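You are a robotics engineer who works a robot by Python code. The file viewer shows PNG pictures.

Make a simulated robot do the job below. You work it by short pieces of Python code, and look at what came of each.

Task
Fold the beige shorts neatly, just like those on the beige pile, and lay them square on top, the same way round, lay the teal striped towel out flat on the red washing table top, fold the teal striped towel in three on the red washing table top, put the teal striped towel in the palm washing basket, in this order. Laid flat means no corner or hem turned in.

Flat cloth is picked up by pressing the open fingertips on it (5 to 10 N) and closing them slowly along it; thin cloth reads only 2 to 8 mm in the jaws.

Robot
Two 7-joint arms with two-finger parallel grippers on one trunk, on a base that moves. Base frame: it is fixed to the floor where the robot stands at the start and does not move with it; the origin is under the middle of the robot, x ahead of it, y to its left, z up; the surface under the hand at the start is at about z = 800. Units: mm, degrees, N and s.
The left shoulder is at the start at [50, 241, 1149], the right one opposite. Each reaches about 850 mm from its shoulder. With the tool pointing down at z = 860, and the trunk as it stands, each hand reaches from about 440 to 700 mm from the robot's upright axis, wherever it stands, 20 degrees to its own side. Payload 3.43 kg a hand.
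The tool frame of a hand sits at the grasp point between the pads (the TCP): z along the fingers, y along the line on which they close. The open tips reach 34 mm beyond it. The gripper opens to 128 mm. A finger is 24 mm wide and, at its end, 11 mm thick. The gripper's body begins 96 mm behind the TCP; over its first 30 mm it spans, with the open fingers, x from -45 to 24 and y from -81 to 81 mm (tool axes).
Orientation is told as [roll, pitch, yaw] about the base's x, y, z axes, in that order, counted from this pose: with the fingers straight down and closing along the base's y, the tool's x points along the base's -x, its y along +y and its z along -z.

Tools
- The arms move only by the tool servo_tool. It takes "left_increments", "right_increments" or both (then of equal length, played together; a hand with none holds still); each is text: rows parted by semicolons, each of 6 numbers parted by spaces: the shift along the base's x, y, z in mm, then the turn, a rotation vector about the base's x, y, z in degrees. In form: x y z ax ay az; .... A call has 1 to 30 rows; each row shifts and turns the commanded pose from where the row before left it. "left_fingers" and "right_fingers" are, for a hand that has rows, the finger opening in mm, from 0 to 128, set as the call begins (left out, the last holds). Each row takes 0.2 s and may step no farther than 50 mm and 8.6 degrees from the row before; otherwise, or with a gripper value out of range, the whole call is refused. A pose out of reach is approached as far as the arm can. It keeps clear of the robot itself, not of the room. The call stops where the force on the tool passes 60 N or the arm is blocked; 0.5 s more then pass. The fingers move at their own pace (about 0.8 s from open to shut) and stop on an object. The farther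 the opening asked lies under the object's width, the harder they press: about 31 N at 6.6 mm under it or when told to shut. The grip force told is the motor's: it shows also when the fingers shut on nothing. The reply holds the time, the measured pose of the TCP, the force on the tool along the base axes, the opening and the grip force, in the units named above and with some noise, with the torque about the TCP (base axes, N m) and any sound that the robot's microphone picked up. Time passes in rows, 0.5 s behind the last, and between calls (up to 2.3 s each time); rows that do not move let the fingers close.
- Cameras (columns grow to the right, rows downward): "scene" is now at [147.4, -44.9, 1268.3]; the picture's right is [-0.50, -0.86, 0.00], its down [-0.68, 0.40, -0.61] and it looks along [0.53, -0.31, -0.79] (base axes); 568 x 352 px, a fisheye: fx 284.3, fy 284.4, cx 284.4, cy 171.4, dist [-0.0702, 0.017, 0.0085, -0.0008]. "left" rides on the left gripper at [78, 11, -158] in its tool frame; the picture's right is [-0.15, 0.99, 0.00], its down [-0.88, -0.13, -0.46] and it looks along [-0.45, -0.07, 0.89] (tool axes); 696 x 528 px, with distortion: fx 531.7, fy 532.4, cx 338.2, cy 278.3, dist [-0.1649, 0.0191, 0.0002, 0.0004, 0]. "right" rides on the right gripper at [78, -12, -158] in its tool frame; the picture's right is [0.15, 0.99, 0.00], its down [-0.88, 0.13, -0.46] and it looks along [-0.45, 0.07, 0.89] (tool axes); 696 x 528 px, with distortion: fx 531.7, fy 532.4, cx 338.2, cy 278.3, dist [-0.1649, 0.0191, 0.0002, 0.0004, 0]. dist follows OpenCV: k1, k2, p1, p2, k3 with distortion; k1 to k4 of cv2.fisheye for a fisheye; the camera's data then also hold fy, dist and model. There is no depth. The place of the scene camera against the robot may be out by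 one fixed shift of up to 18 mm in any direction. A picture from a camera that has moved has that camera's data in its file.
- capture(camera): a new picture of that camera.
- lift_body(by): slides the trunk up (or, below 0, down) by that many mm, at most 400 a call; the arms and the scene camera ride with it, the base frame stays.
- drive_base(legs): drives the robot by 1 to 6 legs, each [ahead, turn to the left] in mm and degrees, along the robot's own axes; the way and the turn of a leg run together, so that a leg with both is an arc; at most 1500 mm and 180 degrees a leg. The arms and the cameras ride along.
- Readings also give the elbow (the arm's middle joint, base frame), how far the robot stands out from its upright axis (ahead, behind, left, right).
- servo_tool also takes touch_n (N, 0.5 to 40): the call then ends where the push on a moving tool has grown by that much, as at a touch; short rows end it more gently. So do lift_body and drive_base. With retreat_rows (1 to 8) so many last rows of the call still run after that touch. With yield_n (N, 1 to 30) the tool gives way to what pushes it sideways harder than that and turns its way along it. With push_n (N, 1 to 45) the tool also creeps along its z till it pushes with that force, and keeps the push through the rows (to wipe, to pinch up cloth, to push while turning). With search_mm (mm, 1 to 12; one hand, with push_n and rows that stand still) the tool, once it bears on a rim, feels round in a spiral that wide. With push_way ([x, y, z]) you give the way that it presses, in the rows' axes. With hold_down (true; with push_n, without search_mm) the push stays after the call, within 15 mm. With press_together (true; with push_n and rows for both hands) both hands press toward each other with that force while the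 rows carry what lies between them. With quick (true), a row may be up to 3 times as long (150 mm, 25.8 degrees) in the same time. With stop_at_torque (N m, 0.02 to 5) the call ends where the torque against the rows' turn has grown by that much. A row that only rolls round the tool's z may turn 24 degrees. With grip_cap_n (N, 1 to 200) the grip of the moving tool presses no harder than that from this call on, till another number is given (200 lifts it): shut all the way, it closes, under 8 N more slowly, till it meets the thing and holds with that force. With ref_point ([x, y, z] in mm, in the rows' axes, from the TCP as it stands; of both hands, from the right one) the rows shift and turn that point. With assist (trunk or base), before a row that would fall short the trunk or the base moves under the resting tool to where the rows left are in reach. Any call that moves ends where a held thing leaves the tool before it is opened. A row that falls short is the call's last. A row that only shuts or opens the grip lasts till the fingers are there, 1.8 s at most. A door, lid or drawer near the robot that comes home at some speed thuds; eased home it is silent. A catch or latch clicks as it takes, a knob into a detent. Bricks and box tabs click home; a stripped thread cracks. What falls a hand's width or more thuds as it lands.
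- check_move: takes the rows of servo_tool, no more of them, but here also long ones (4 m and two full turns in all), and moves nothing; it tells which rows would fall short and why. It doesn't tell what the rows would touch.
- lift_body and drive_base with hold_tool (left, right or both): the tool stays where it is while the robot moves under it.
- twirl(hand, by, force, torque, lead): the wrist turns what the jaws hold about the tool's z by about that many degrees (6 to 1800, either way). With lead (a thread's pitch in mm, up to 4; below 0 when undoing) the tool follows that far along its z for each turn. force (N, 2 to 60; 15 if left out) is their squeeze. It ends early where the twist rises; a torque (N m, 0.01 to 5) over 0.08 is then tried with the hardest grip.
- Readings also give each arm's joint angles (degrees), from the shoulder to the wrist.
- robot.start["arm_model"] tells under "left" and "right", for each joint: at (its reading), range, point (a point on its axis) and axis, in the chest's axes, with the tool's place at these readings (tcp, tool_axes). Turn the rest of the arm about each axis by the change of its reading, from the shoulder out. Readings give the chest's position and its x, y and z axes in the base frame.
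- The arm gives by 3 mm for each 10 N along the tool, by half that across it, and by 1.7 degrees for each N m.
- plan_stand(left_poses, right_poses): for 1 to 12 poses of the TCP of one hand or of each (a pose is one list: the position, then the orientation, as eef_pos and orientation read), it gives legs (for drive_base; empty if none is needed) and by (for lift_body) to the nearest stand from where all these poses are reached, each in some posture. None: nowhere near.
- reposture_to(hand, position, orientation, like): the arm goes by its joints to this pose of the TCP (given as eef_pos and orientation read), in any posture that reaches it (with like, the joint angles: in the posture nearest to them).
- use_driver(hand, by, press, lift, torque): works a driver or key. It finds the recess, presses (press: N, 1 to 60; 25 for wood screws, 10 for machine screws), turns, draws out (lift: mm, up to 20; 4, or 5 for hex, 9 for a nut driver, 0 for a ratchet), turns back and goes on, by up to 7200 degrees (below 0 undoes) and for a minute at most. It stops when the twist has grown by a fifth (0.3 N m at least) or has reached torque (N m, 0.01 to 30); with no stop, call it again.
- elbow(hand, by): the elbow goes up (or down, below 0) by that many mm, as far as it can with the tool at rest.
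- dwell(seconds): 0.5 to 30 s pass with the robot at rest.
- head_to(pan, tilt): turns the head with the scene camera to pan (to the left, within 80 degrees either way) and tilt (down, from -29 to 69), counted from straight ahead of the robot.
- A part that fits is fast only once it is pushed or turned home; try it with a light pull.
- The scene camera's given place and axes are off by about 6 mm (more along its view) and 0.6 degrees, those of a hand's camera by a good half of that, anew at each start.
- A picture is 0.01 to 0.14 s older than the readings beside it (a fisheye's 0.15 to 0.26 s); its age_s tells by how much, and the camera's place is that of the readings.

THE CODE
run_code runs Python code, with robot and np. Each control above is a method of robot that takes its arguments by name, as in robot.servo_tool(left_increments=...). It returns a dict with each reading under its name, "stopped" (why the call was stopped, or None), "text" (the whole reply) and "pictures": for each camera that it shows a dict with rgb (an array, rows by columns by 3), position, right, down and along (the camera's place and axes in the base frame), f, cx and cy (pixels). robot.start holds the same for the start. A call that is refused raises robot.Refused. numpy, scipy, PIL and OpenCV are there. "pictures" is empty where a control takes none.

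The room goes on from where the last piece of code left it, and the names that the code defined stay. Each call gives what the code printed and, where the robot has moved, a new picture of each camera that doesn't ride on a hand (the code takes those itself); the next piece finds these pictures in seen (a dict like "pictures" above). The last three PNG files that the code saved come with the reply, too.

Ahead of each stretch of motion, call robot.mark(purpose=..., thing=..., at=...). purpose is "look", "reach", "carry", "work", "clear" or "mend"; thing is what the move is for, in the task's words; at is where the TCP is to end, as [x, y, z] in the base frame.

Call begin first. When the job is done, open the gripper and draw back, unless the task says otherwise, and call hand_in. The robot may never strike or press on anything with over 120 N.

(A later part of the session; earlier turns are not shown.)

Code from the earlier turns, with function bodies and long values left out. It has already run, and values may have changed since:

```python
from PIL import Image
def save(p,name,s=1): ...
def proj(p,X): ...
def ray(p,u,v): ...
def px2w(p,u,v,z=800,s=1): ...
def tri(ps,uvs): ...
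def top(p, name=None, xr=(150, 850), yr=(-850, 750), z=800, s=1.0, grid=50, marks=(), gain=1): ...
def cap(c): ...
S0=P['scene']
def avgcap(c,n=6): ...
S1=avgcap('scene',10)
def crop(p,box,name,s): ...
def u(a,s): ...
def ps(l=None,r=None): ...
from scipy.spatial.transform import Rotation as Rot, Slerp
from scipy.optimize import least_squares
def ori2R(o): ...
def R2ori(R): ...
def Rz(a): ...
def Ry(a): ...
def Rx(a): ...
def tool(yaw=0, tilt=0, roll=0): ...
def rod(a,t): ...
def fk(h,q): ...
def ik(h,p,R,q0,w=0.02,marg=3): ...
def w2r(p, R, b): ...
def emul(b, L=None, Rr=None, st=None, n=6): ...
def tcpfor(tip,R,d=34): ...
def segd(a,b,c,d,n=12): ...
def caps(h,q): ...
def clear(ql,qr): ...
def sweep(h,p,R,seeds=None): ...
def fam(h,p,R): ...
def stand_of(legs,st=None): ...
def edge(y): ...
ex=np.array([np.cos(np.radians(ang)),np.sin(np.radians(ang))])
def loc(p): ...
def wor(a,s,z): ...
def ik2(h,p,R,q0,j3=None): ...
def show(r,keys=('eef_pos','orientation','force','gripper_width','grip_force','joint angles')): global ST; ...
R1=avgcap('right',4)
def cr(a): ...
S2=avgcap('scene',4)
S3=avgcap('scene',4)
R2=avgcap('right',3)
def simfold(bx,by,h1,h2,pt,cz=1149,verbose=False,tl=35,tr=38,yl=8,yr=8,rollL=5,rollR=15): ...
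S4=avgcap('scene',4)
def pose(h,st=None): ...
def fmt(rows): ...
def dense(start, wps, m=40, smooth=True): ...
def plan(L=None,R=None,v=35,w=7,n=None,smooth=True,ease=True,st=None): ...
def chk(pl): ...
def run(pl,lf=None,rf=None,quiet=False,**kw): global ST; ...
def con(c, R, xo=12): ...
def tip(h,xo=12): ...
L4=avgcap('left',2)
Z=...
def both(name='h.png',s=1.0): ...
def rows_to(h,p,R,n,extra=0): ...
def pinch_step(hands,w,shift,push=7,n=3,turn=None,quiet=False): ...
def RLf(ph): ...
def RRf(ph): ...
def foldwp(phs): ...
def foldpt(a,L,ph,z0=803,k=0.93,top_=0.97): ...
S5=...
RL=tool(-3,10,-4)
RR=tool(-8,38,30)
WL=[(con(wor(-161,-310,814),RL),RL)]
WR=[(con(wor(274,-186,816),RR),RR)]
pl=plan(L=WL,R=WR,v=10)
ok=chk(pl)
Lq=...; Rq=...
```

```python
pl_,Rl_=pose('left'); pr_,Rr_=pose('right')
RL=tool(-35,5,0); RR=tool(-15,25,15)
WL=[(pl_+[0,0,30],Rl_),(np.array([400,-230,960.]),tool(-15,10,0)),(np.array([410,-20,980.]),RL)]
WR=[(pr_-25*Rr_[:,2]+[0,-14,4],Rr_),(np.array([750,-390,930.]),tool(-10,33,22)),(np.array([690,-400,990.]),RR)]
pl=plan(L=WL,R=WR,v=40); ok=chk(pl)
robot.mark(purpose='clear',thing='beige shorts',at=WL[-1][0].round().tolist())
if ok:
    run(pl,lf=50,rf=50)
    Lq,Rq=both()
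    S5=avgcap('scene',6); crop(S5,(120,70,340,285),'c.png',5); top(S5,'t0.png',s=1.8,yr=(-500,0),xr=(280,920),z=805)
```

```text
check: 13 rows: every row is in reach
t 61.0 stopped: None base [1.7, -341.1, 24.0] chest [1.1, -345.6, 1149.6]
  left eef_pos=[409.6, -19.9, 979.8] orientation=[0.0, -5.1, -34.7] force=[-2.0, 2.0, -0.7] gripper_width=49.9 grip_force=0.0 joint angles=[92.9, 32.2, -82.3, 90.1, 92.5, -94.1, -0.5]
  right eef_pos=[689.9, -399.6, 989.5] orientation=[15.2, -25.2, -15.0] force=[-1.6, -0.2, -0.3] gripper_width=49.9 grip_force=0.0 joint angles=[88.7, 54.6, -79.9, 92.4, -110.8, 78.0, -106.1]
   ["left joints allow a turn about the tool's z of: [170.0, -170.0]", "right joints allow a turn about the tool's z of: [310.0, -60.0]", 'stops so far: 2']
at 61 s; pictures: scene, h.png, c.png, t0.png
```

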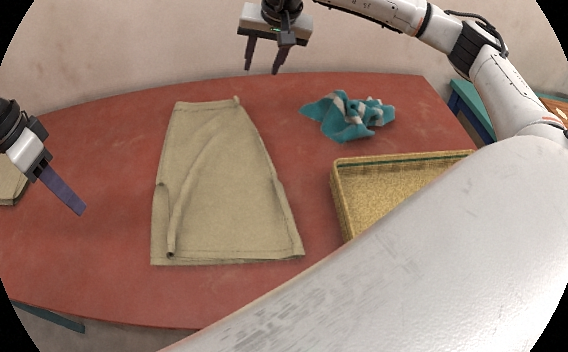

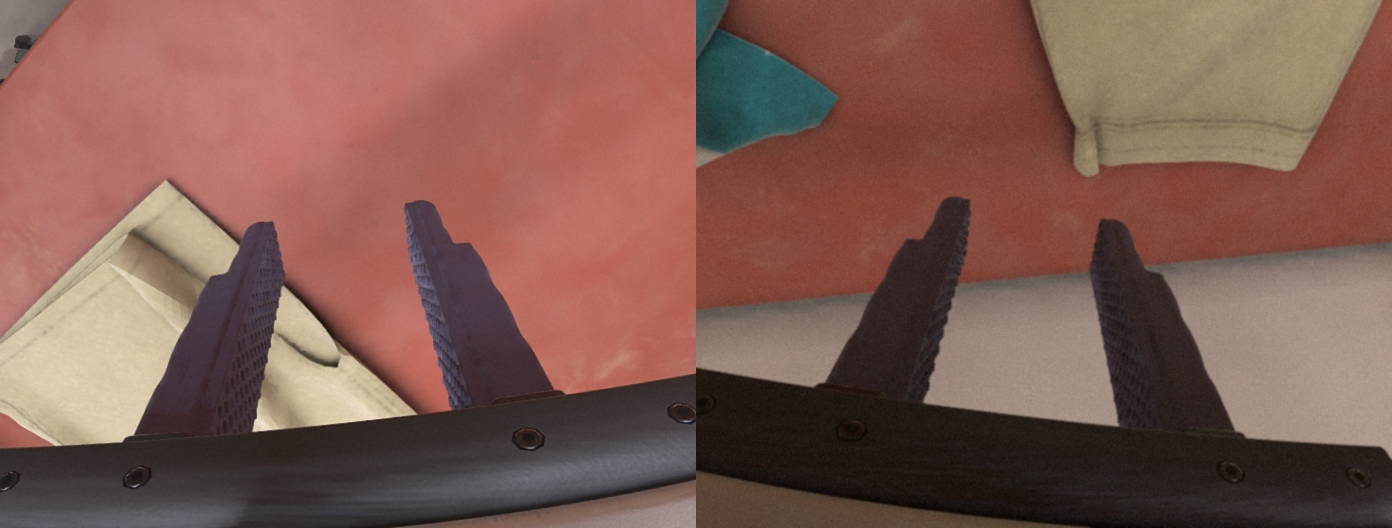

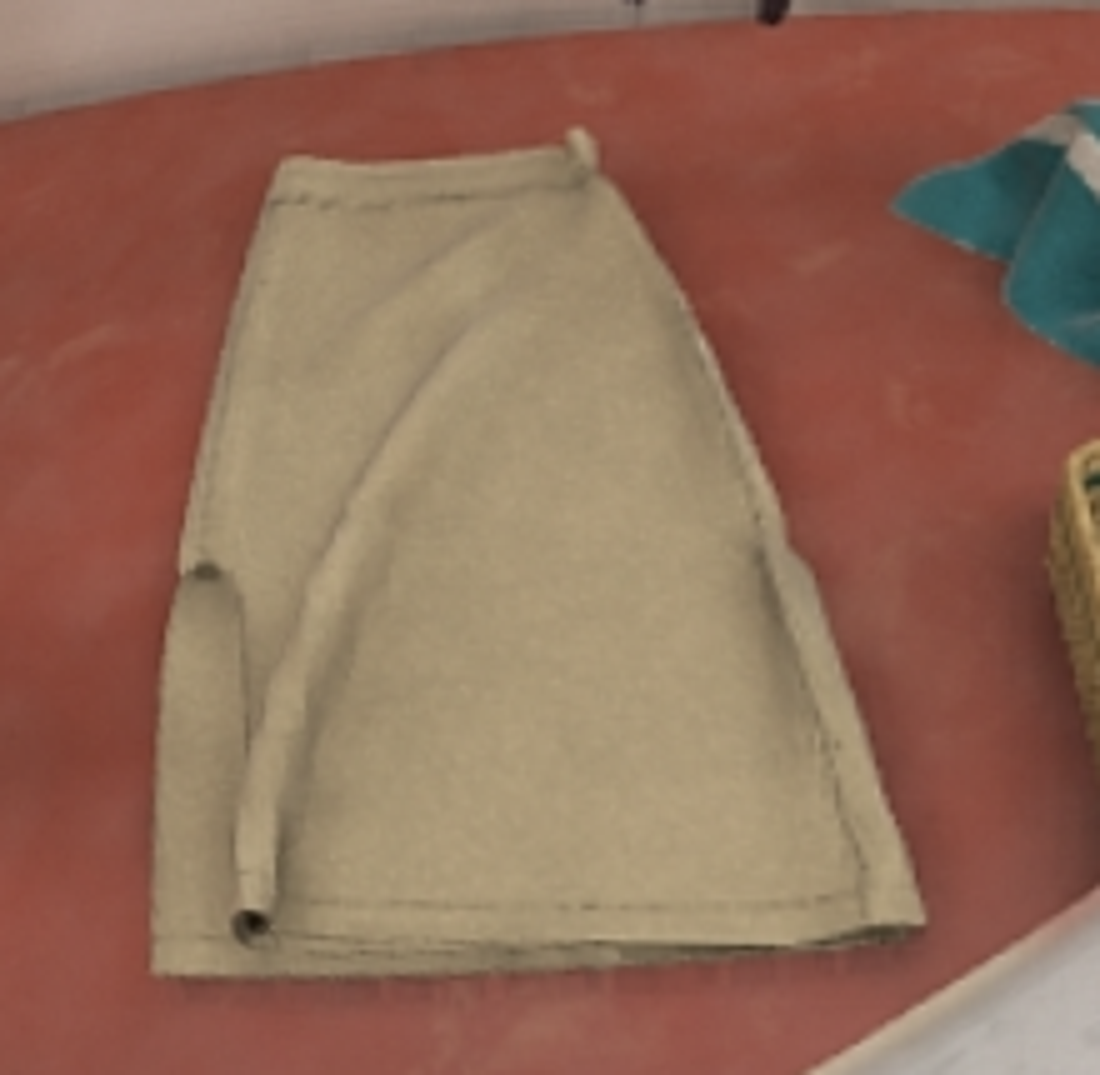

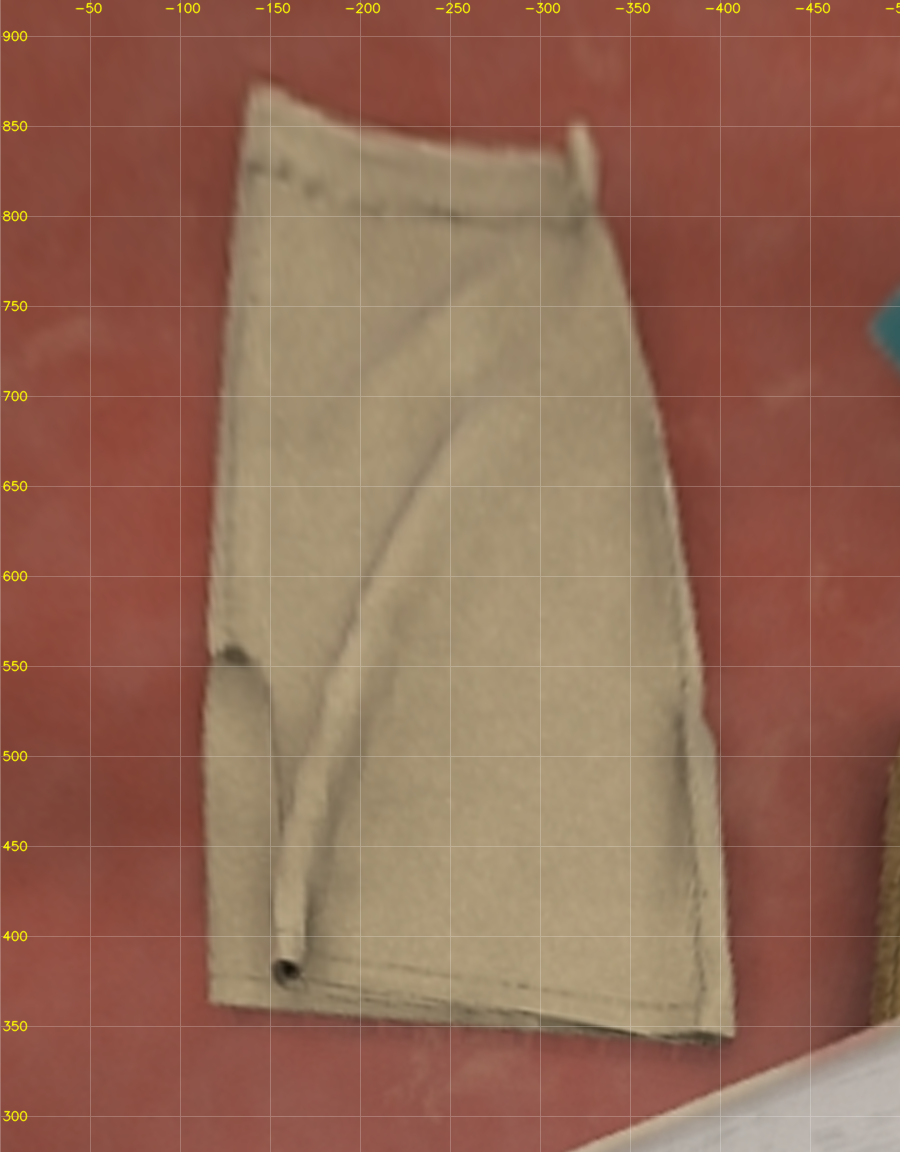

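```python
aF=26
RP=tool(-94.9,0,0)
pL=con(wor(aF,-62,865),RP); pR=con(wor(aF,-252,865),RP); print(pL,pR)
robot.mark(purpose='reach',thing='beige shorts',at=pL.round().tolist())
r=robot.drive_base(legs=[[0,-26]],hold_tool='right'); show(r)
pl=plan(L=[(pL,RP)],R=[(pR,RP)],v=35,w=8); ok=chk(pl)
if ok:
    run(pl,lf=92,rf=92)
    Lq,Rq=both()
    mk=[wor(aF+d,s_,0) for d in(-46,46) for s_ in(-62,-252)]
    top(Lq,'t0.png',s=2.2,yr=(-430,-60),xr=(400,720),z=808,marks=mk); top(Rq,'t1.png',s=2.2,yr=(-480,-200),xr=(400,720),z=808,marks=mk)
    Image.fromarray(np.hstack([np.array(Image.open('t0.png')),np.array(Image.open('t1.png'))])).save('t2.png'); both()
```

```text
[ 565.60912847 -168.99424837  899.        ] [ 549.37991307 -358.29985464  899.        ]
t 65.5 stopped: None base [0.6, -347.5, -2.2] chest [1.0, -345.5, 1149.1]
  left eef_pos=[511.8, -236.0, 980.1] orientation=[0.2, -5.1, -61.4] force=[0.3, 0.5, 0.8] gripper_width=49.9 grip_force=0.1 joint angles=[93.6, 32.3, -83.1, 90.3, 92.9, -93.7, -0.7]
  right eef_pos=[689.9, -405.2, 989.1] orientation=[15.0, -24.9, -15.5] force=[-1.7, -0.6, -0.5] gripper_width=49.9 grip_force=0.1 joint angles=[90.7, 8.1, -80.7, 53.6, -107.8, 72.0, -123.9]
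   ['stops so far: 2']
check: 12 rows: every row is in reach
t 68.3 stopped: None base [0.6, -347.5, -2.2] chest [0.9, -345.7, 1149.1]
  left eef_pos=[565.6, -169.1, 898.7] orientation=[-0.2, 0.0, -94.9] force=[-0.4, -0.1, -1.3] gripper_width=91.8 grip_force=0.0 joint angles=[86.5, 31.9, -86.9, 74.6, 86.9, -90.6, -49.9]
  right eef_pos=[548.8, -358.8, 898.8] orientation=[0.1, 0.0, -95.1] force=[0.0, -0.7, -1.4] gripper_width=92.3 grip_force=0.1 joint angles=[82.7, 0.2, -79.0, 56.0, -102.3, 94.8, -32.8]
   ["left joints allow a turn about the tool's z of: [120.0, -220.0]", "right joints allow a turn about the tool's z of: [210.0, -140.0]", 'stops so far: 2']
at 68 s; pictures: scene, t1.png, t2.png, h.png
```

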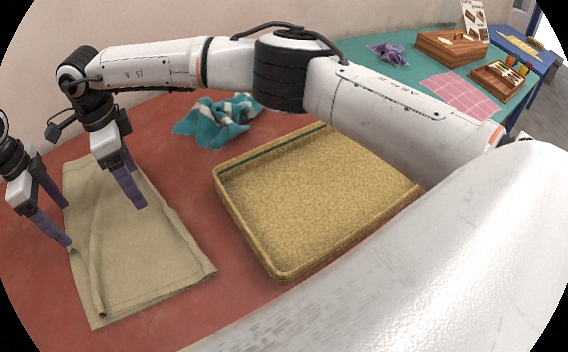

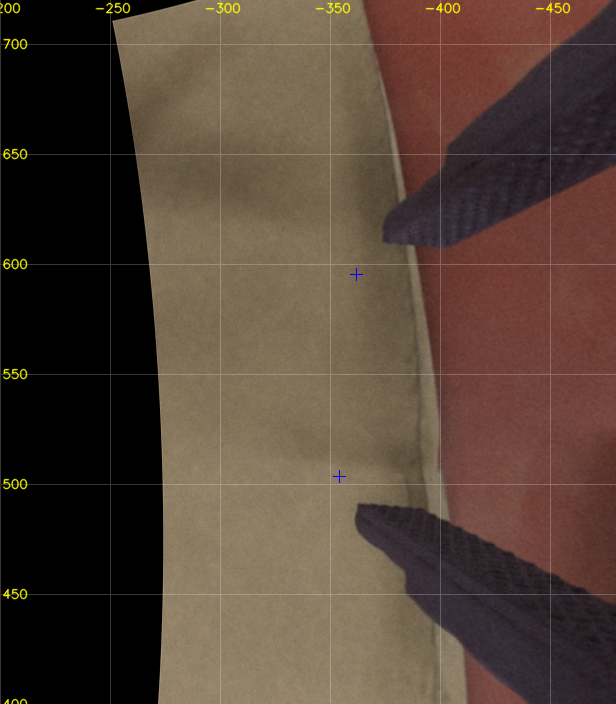

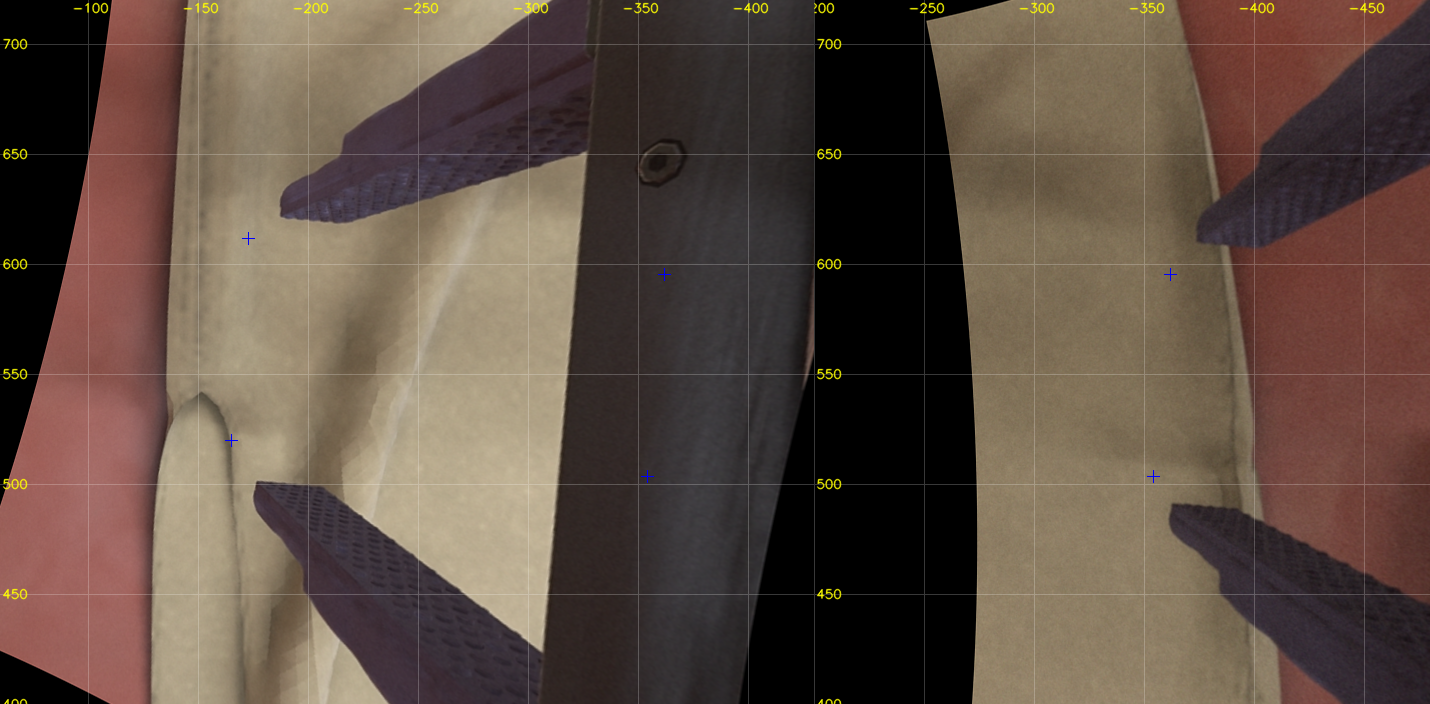

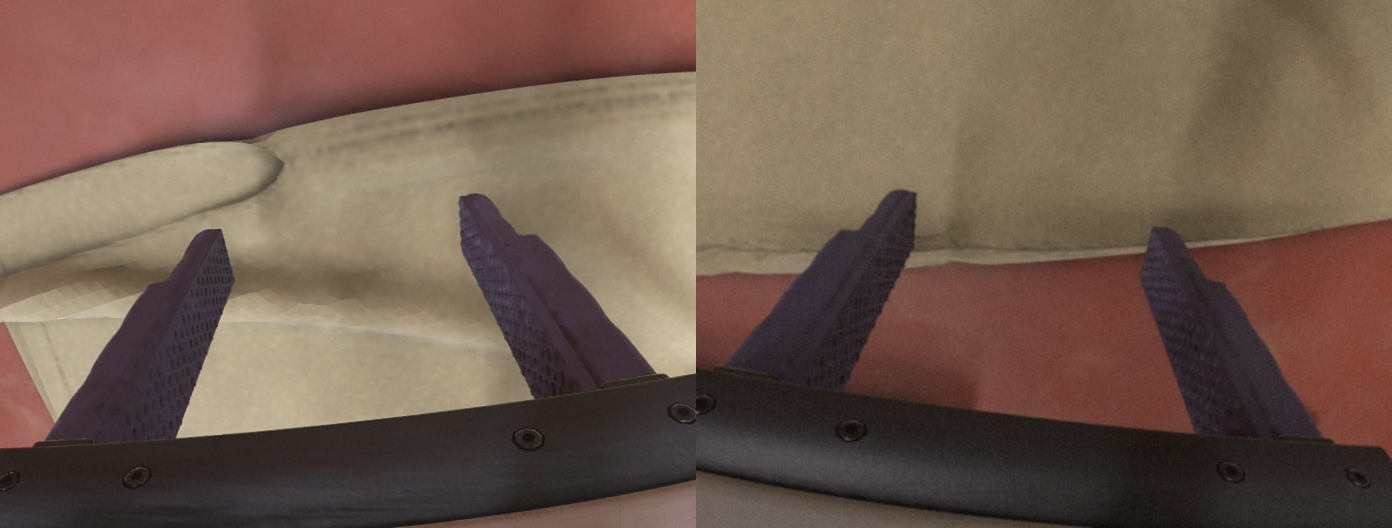

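```python
pL=con(wor(aF,-69,813),RP); pR=con(wor(aF,-254,811),RP)
robot.mark(purpose='reach',thing='beige shorts',at=pL.round().tolist())
run(plan(L=[(pL,RP)],R=[(pR,RP)],v=18))
run({'left':Z(7),'right':Z(7)},push_n=8,push_way=[0,0,-1]); print(tip('left'),tip('right')); both('h1.png')
robot.mark(purpose='work',thing='beige shorts',at=pose('left')[0].round().tolist())
pinch_step(['left','right'],72,0,push=8,n=2); pinch_step(['left','right'],52,0,push=8,n=2); both('h2.png')
S6=cap('scene'); crop(S6,(0,100,250,352),'c.png',4)
```

```text
t 69.4 stopped: None base [0.6, -347.5, -2.2] chest [1.0, -345.6, 1149.3]
  left eef_pos=[565.0, -175.7, 847.3] orientation=[0.4, 0.3, -94.8] force=[-0.8, 1.7, 0.4] gripper_width=91.8 grip_force=0.1 joint angles=[82.4, 30.8, -89.8, 74.0, 84.3, -84.6, -49.0]
  right eef_pos=[549.7, -359.4, 845.0] orientation=[0.1, 0.0, -94.9] force=[-0.5, -0.3, -1.1] gripper_width=92.3 grip_force=0.1 joint angles=[78.0, -0.3, -81.6, 53.9, -104.7, 89.6, -34.2]
   ["left joints allow a turn about the tool's z of: [120.0, -220.0]", "right joints allow a turn about the tool's z of: [210.0, -130.0]", 'stops so far: 2']
t 71.0 stopped: None base [0.6, -347.5, -2.2] chest [-0.1, -345.8, 1149.3]
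  left eef_pos=[565.2, -175.9, 838.7] orientation=[0.4, 0.2, -94.8] force=[-1.4, 2.6, 6.8] gripper_width=91.8 grip_force=0.0 joint angles=[81.4, 30.5, -89.9, 73.2, 83.7, -83.7, -49.4]
  right eef_pos=[549.6, -359.7, 838.3] orientation=[0.1, 0.0, -94.9] force=[0.7, -2.5, 8.1] gripper_width=92.3 grip_force=0.2 joint angles=[77.5, -0.5, -82.0, 53.2, -104.9, 88.8, -34.6]
   ["left joints allow a turn about the tool's z of: [120.0, -220.0]", "right joints allow a turn about the tool's z of: [210.0, -130.0]", 'stops so far: 2']
[ 565.4 -175.8  804.7] [ 549.7 -359.7  804.3]
t 72.6 stopped: None base [0.6, -347.5, -2.2] chest [-0.3, -345.8, 1149.3]
  left eef_pos=[565.1, -176.9, 838.6] orientation=[0.5, 0.0, -94.9] force=[-2.0, 0.3, 7.8] gripper_width=70.2 grip_force=1.3 joint angles=[81.3, 30.5, -89.7, 73.2, 83.8, -83.6, -49.5]
  right eef_pos=[549.2, -359.0, 838.2] orientation=[0.1, 0.0, -94.6] force=[-1.3, -1.1, 9.5] gripper_width=70.5 grip_force=2.2 joint angles=[77.5, -0.7, -82.0, 53.0, -104.9, 88.8, -34.9]
   ["left joints allow a turn about the tool's z of: [120.0, -220.0]", "right joints allow a turn about the tool's z of: [210.0, -130.0]", 'stops so far: 2']
t 74.0 stopped: None base [0.6, -347.5, -2.2] chest [-0.2, -345.7, 1149.3]
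  left eef_pos=[565.5, -176.8, 838.6] orientation=[0.4, -0.1, -94.9] force=[-1.0, 0.4, 8.5] gripper_width=51.7 grip_force=1.3 joint angles=[81.3, 30.5, -89.6, 73.0, 83.8, -83.6, -49.7]
  right eef_pos=[548.9, -358.9, 838.4] orientation=[0.2, 0.3, -94.4] force=[-0.1, 0.4, 7.2] gripper_width=51.2 grip_force=1.5 joint angles=[77.4, -0.3, -82.0, 53.6, -104.8, 88.6, -34.8]
   ["left joints allow a turn about the tool's z of: [120.0, -220.0]", "right joints allow a turn about the tool's z of: [210.0, -130.0]", 'stops so far: 2']
at 74 s; pictures: scene, h1.png, h2.png, c.png
```

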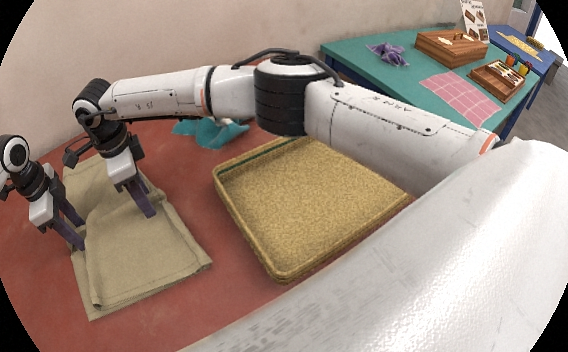

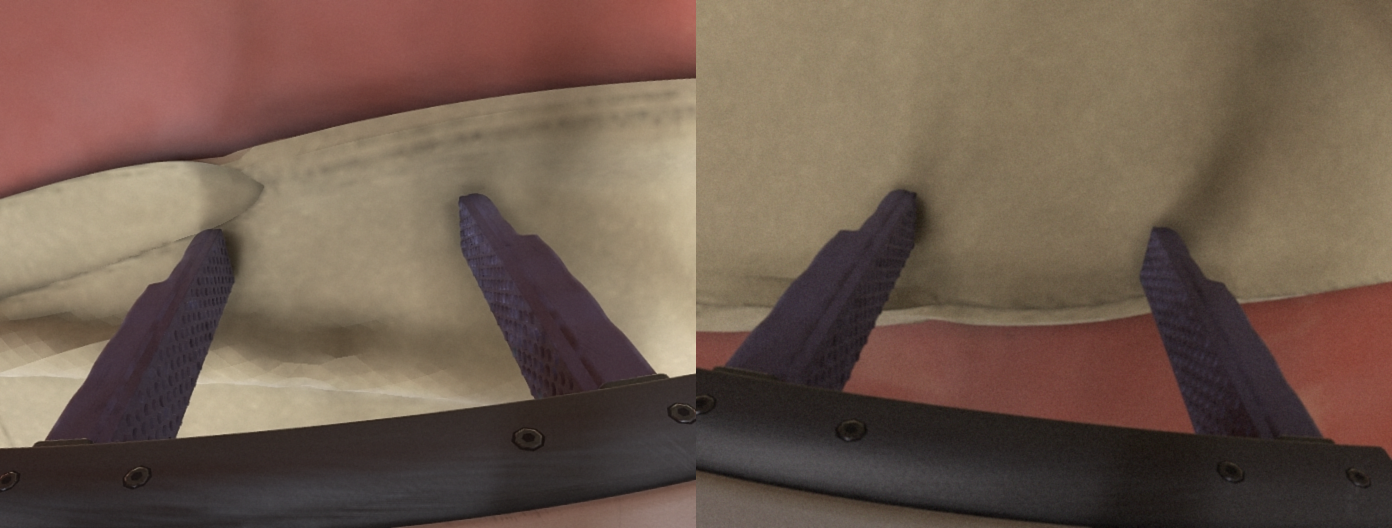

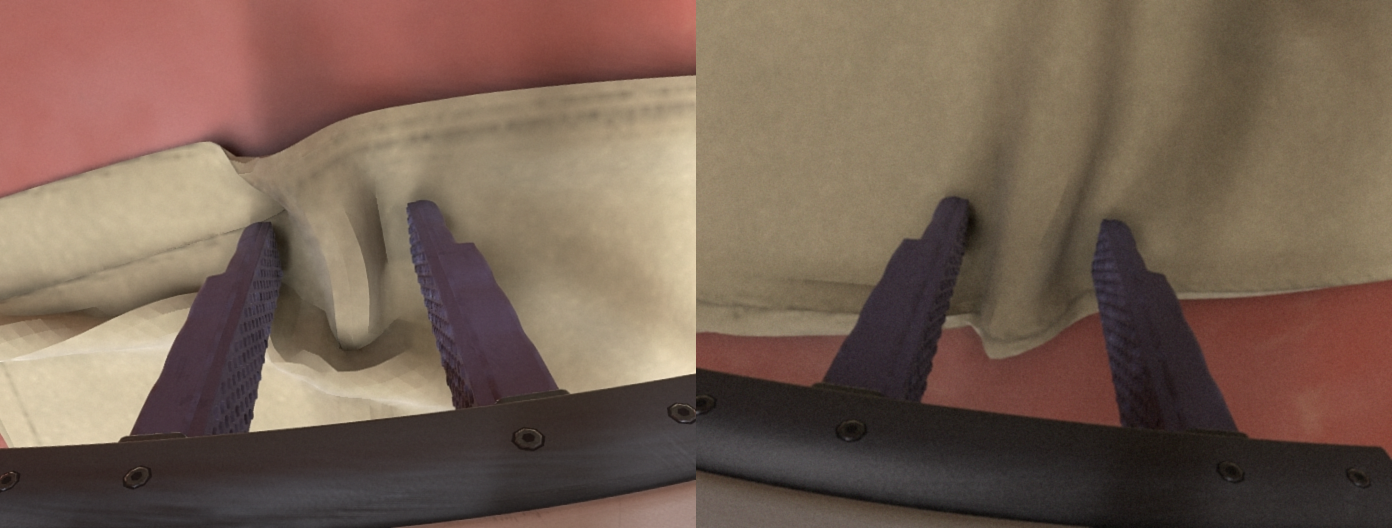

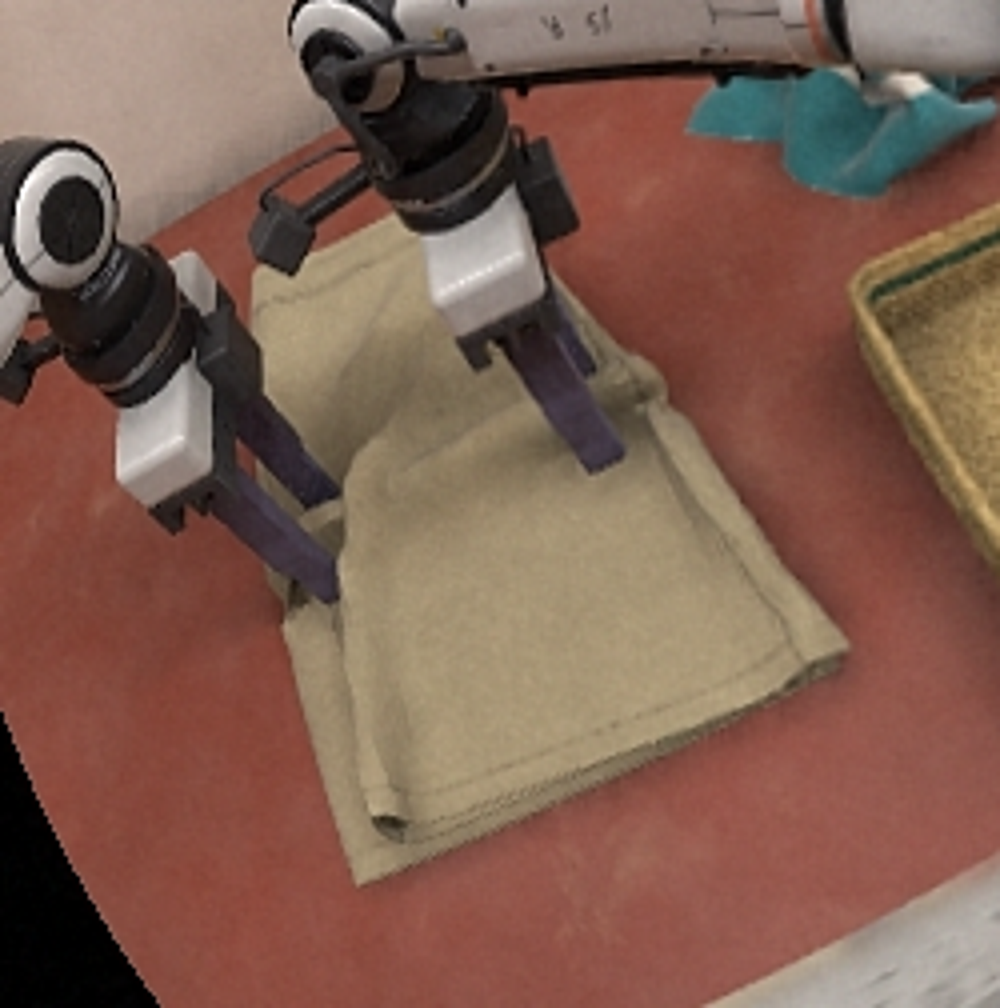

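```python
pinch_step(['left','right'],34,0,push=8,n=2); pinch_step(['left','right'],0,0,push=8,n=4); both('h2.png')
S6=cap('scene'); crop(S6,(0,100,250,352),'c.png',4)
```

```text
t 75.6 stopped: None base [0.6, -347.5, -2.2] chest [-0.3, -345.8, 1149.3]
  left eef_pos=[565.0, -176.7, 839.1] orientation=[0.6, -0.2, -95.0] force=[1.2, -0.5, 8.4] gripper_width=33.3 grip_force=1.7 joint angles=[81.2, 30.7, -89.5, 73.4, 83.8, -83.5, -49.6]
  right eef_pos=[549.0, -358.7, 838.3] orientation=[0.0, -0.1, -94.7] force=[-1.3, -0.4, 7.8] gripper_width=34.3 grip_force=0.1 joint angles=[77.5, -0.9, -82.1, 52.7, -104.8, 89.0, -34.8]
   ["left joints allow a turn about the tool's z of: [120.0, -220.0]", "right joints allow a turn about the tool's z of: [210.0, -130.0]", 'stops so far: 2']
t 77.5 stopped: None base [0.6, -347.5, -2.2] chest [-0.1, -345.9, 1149.2]
  left eef_pos=[565.7, -177.9, 843.3] orientation=[0.5, -0.3, -94.9] force=[0.1, -0.1, 8.4] gripper_width=10.1 grip_force=29.3 joint angles=[81.5, 30.6, -89.2, 73.3, 83.9, -84.1, -49.5]
  right eef_pos=[549.3, -358.7, 838.4] orientation=[0.3, 0.0, -94.5] force=[2.1, 1.3, 7.4] gripper_width=10.9 grip_force=30.9 joint angles=[77.5, -0.6, -82.2, 53.3, -104.9, 88.7, -34.7]
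   ["left joints allow a turn about the tool's z of: [120.0, -220.0]", "right joints allow a turn about the tool's z of: [210.0, -130.0]", 'stops so far: 2']
at 79 s; pictures: scene, h2.png, c.png
```

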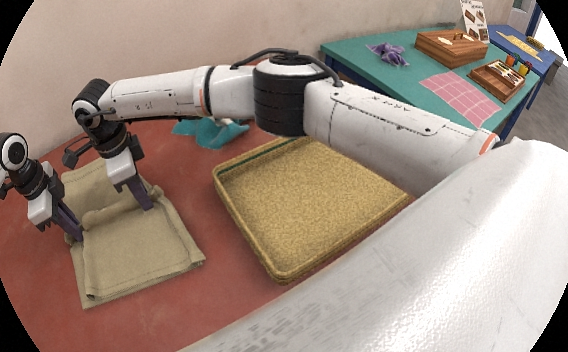

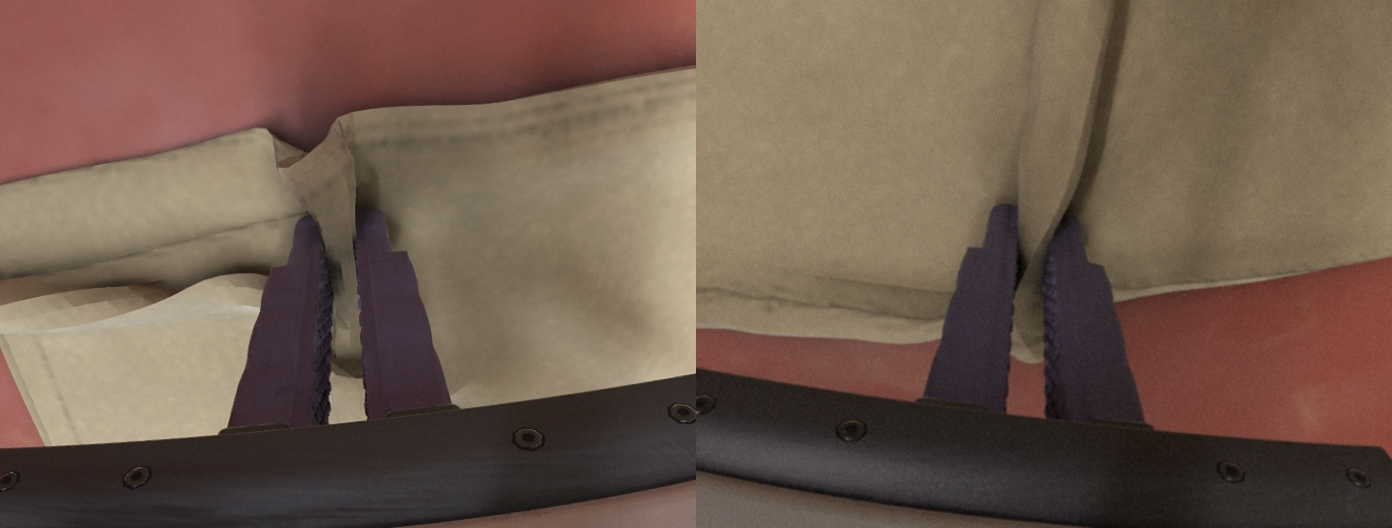

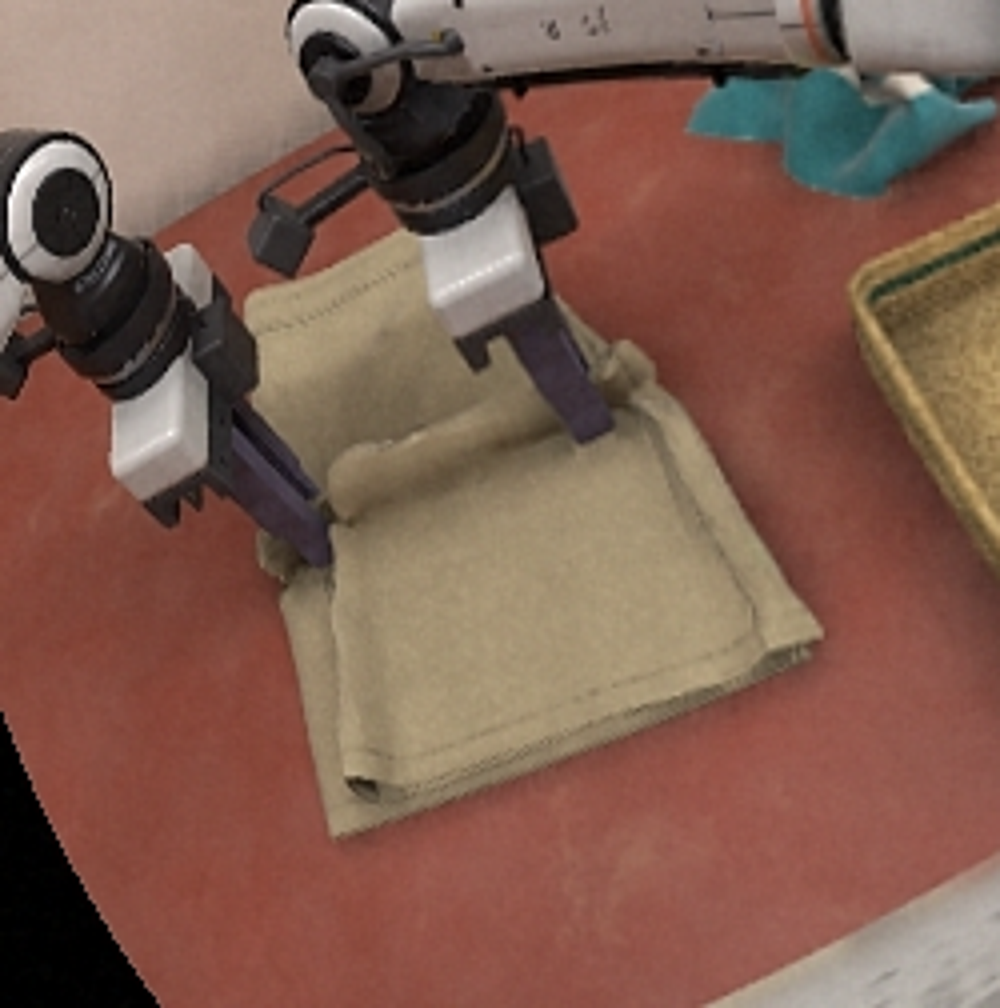

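```python
pl_,Rl_=pose('left'); pr_,Rr_=pose('right')
RC=tool(-94.9,0,20)
d=np.r_[ex,0]
WL=[(pl_+[0,0,120],Rl_),(pl_+[0,0,310]-45*d,RC)]; WR=[(pr_+[0,0,122],Rr_),(pr_+[0,0,313]-45*d,RC)]
pl=plan(L=WL,R=WR,v=24); ok=chk(pl)
robot.mark(purpose='work',thing='beige shorts',at=WL[-1][0].round().tolist())
if ok:
    run(pl); both('h2.png')
    r=robot.head_to(pan=8,tilt=45); ST=r
    S6=avgcap('scene',3); save(S6,'s.png',2.5)
```

```text
check: 15 rows: every row is in reach
t 82.7 stopped: None base [0.6, -347.5, -2.2] chest [1.0, -345.5, 1148.7]
  left eef_pos=[519.9, -172.1, 1149.1] orientation=[19.7, 0.5, -94.6] force=[-0.4, -0.7, -0.9] gripper_width=8.3 grip_force=23.7 joint angles=[110.0, 39.4, -75.7, 94.4, 91.4, -104.1, -37.0]
  right eef_pos=[504.9, -355.4, 1146.1] orientation=[19.7, 0.1, -94.9] force=[0.1, 0.9, -1.5] gripper_width=8.3 grip_force=22.7 joint angles=[113.1, 6.4, -79.7, 76.5, -89.4, 101.9, -17.2]
   ["left joints allow a turn about the tool's z of: [130.0, -210.0]", "right joints allow a turn about the tool's z of: [190.0, -150.0]", 'stops so far: 2']
at 86 s; pictures: scene, h2.png, s.png
```

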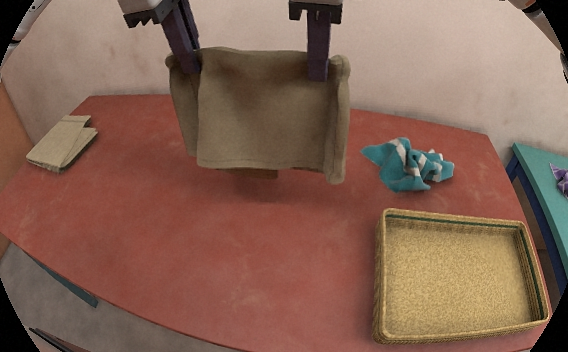

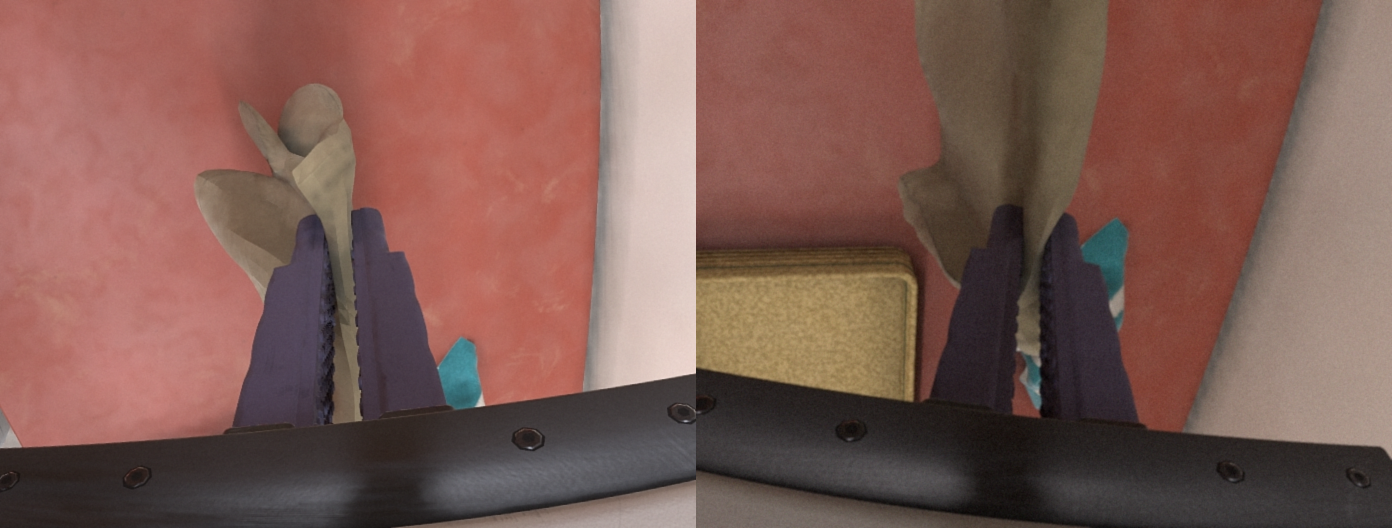

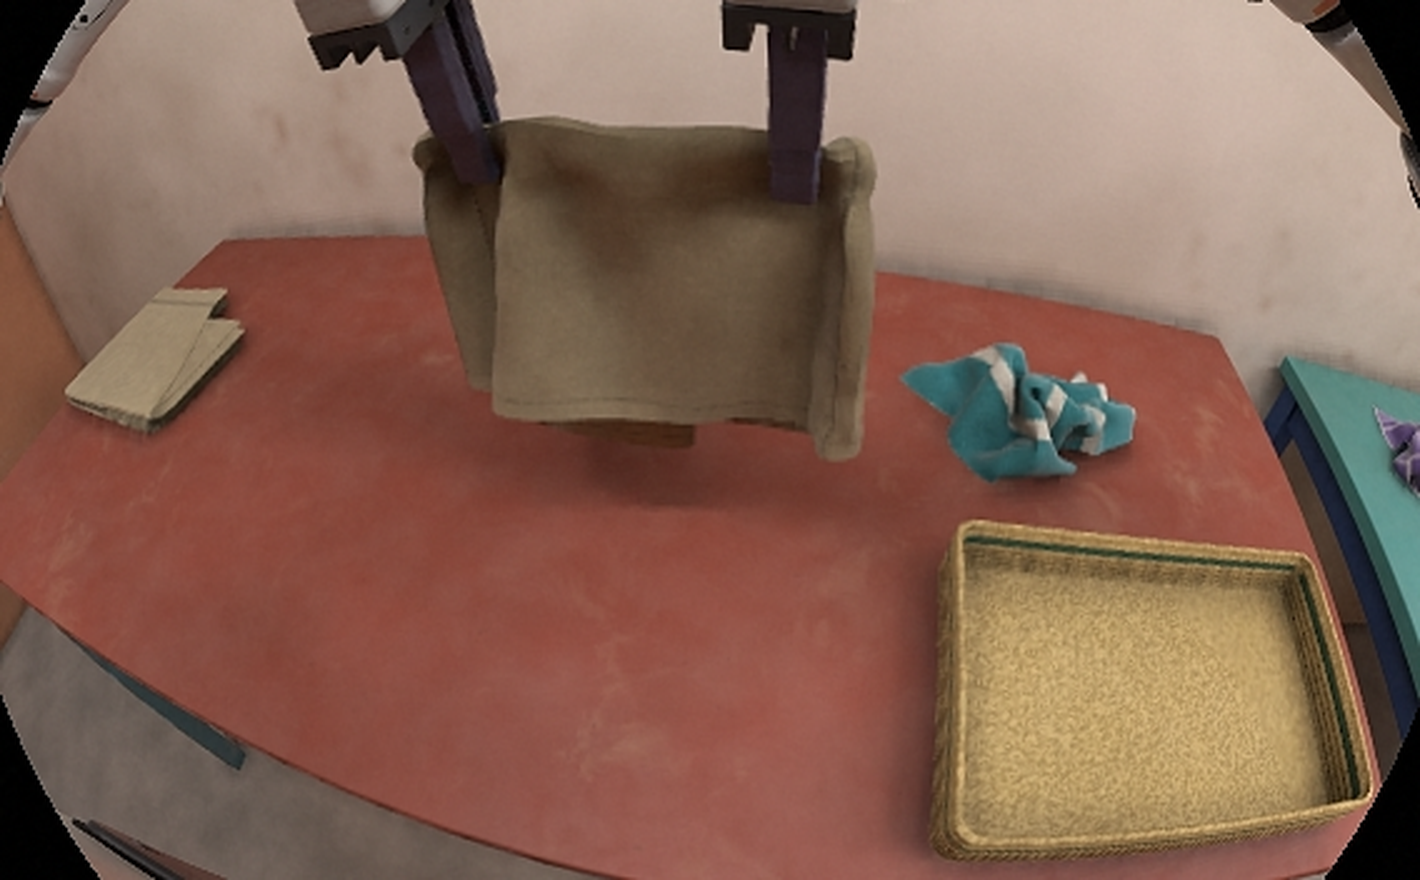

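```python
# scene camera correction from points that the hand cameras fixed
truth={'Hl':(388,227,803),'Hli':(362.5,-57,803),'Hri':(356.5,-125,803),'Hr':(335,-407,803),'cr':(545,-105,803)}
obs=[(S0,'Hl',(245,719)),(S0,'Hli',(564,609)),(S0,'Hri',(653,577)),(S0,'Hr',(958,439)),(S0,'cr',(535,410)),
     (S1,'Hl',(700,489)),(S1,'Hli',(1003,697)),(S1,'Hri',(1075,743)),(S1,'cr',(1121,540)),
     (S3,'Hl',(810,396)),(S4,'Hl',(418,373)),(S4,'Hli',(646,508)),(S4,'Hri',(719,549)),(S4,'cr',(793,381))]
def fix(p,x):
    q=dict(p); B=np.stack([p['right'],p['down'],p['along']],1)
    B2=B@Rot.from_rotvec(x[:3],degrees=True).as_matrix(); q['right'],q['down'],q['along']=B2.T
    q['position']=p['position']+B@x[3:6]; return q
def f(x): return np.r_[np.concatenate([proj(fix(p,x),truth[k])-np.array(u(a,2.5)) for p,k,a in obs]),x[:3]/0.6*0.6,x[3:6]/10*0.6]
s_=least_squares(f,np.zeros(6)); XC=s_.x; print(XC.round(2),np.abs(s_.fun[:-6]).mean(),np.abs(f(np.zeros(6))[:-6]).mean())
F=lambda p: fix(p,XC)
print('near right top',tri([F(S1),R1,R2,L4],[cr((697,742)),u((365,408),1.5),u((198,431),1.3),u((822,345),1.3)]))
print('near left top',tri([F(S1),F(S2),F(S3),F(S4),F(S6)],[cr((108,437)),u((976,209),2.5),u((731,133),2.5),u((324,186),2.5),u((66,394),2.5)]))
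for nm,a in dict(nl=(108,437),nr=(697,742),wl=(640,158),wr=(1020,303),hem1=(1138,483),hem2=(1160,530)).items(): print(nm,px2w(F(S1),*cr(a),z=839 if nm[0]!='h' else 828))
print('leg foot',px2w(F(S2),758,584,z=0,s=2.5),px2w(F(S3),618,535,z=0,s=2.5),px2w(F(S4),381,586,z=0,s=2.5))
for xf in (760,800):
    o=robot.plan_stand(left_poses=[[xf,600,1040,*R2ori(tool(-95,0,40))],[570,620,870,*R2ori(tool(-95,0,55))]],right_poses=[[xf-16,417,1040,*R2ori(tool(-95,0,40))],[554,437,870,*R2ori(tool(-95,0,55))]])
    print(o['text'], o['legs'] is not None and stand_of(o['legs']))
im=np.vstack([top(F(S1),None,s=2,yr=(320,720),xr=(520,880),z=839),top(F(S2),None,s=2,yr=(320,720),xr=(520,880),z=839)])
top(F(S1),'t0.png',s=2.5,yr=(320,720),xr=(520,880),z=839);top(F(S2),'t1.png',s=2.5,yr=(320,720),xr=(520,880),z=839)
```

```text
[-0.01  0.25 -0.04  3.8   4.05 -2.25] 0.3683781414211005 2.555360703319067
near right top (array([557.8, 387.1, 833.3]), [2.6, 2.8, 2.0, 1.2])
near left top (array([596.6, 670.2, 823.1]), [1.0, 1.3, 2.0, 1.4, 0.7])
nl [581.4 649.5 839. ]
nr [555.7 382.9 839. ]
wl [836.2 627.4 839. ]
wr [815.6 443.8 839. ]
hem1 [752.6 360.2 828. ]
hem2 [733.  341.1 828. ]
leg foot [338.6 664.8   0. ] [333.1 664.5   0. ] [329.7 671.    0. ]
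legs: [[0.0, 84.3], [753.7, 0.0], [0.0, -84.3]]
by: 0.0 [104.2 399.   -2.2]
legs: [[0.0, 84.3], [753.7, 0.0], [0.0, -84.3]]
by: 0.0 [104.2 399.   -2.2]
at 86 s; pictures: scene, t0.png, t1.png
```

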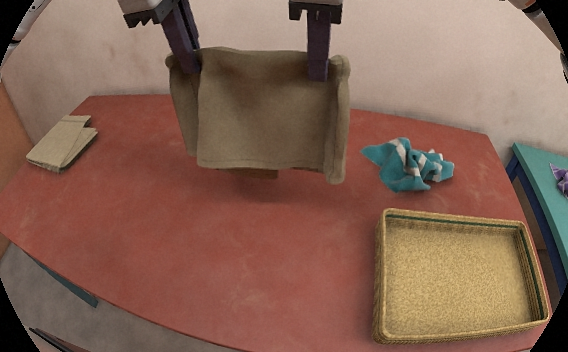

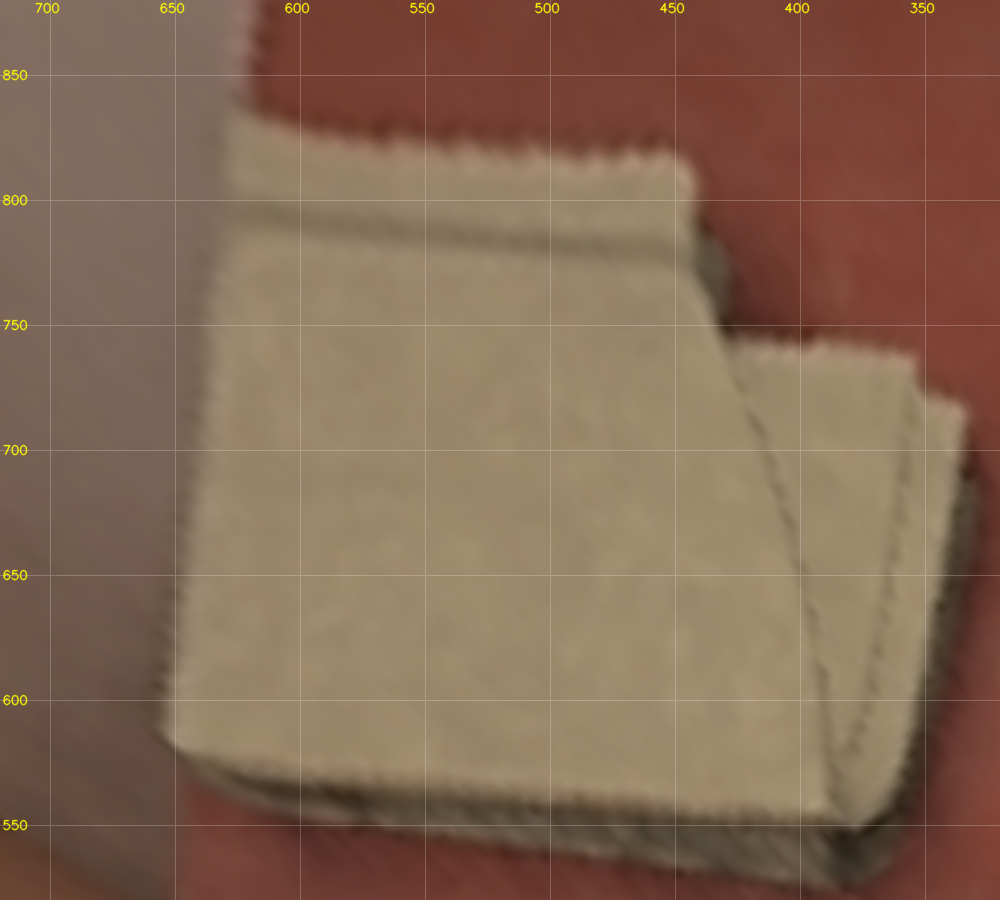

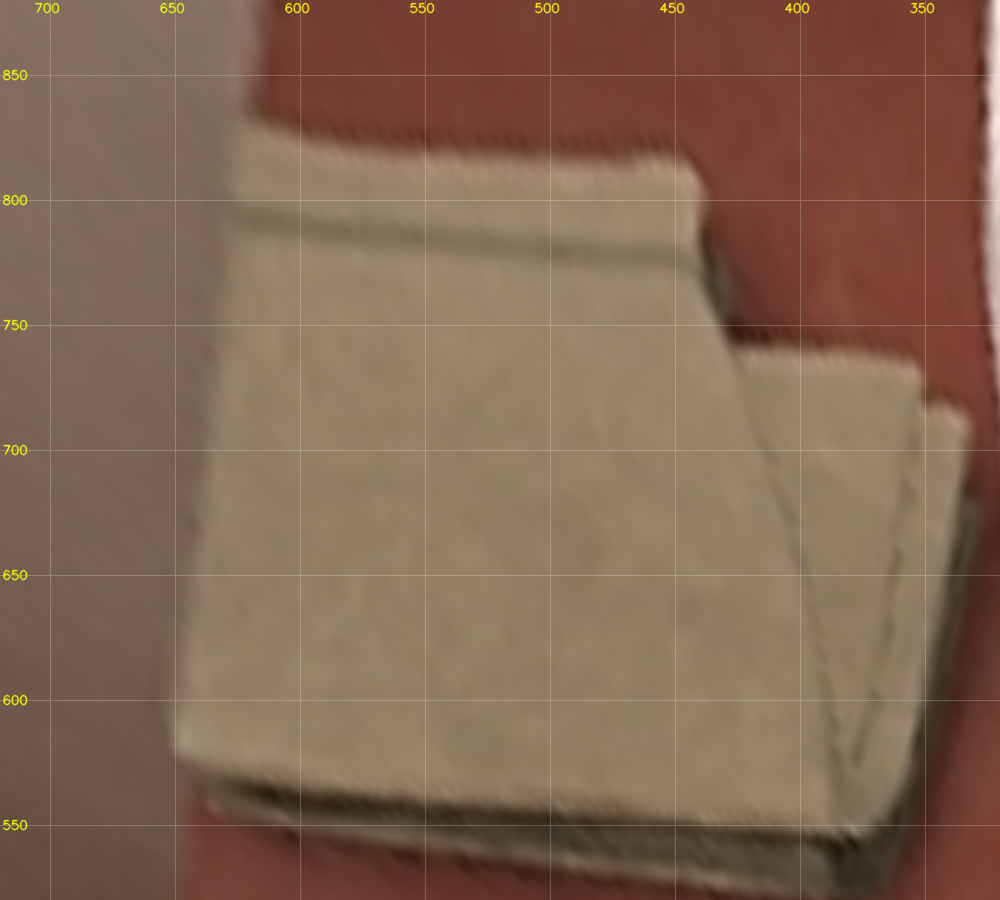

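```python
legs=[[0,87.9],[748,0],[0,-82],[42,0]]; print(stand_of(legs))
robot.mark(purpose='carry',thing='beige shorts',at=[605,605,1149])
r=robot.drive_base(legs=legs); show(r)
S7=avgcap('scene',3); save(S7,'s.png',2.5); Lq,Rq=both()
top(Lq,'t0.png',s=2,yr=(280,760),xr=(480,900),z=831)
```

```text
[ 98.6 401.1   3.7]
t 98.6 stopped: None base [109.8, 384.8, 0.7] chest [112.7, 385.0, 1148.7]
  left eef_pos=[621.9, 586.4, 1148.4] orientation=[19.7, 0.5, -91.4] force=[-0.5, 1.2, -0.8] gripper_width=7.8 grip_force=22.3 joint angles=[109.8, 39.4, -75.7, 94.3, 91.3, -104.2, -37.0]
  right eef_pos=[616.2, 402.8, 1145.8] orientation=[19.6, -0.2, -92.1] force=[-2.1, 0.6, -1.3] gripper_width=7.0 grip_force=18.7 joint angles=[113.2, 6.1, -79.8, 76.2, -89.4, 102.2, -17.0]
   ['stops so far: 2']
at 102 s; pictures: scene, s.png, h.png, t0.png
```

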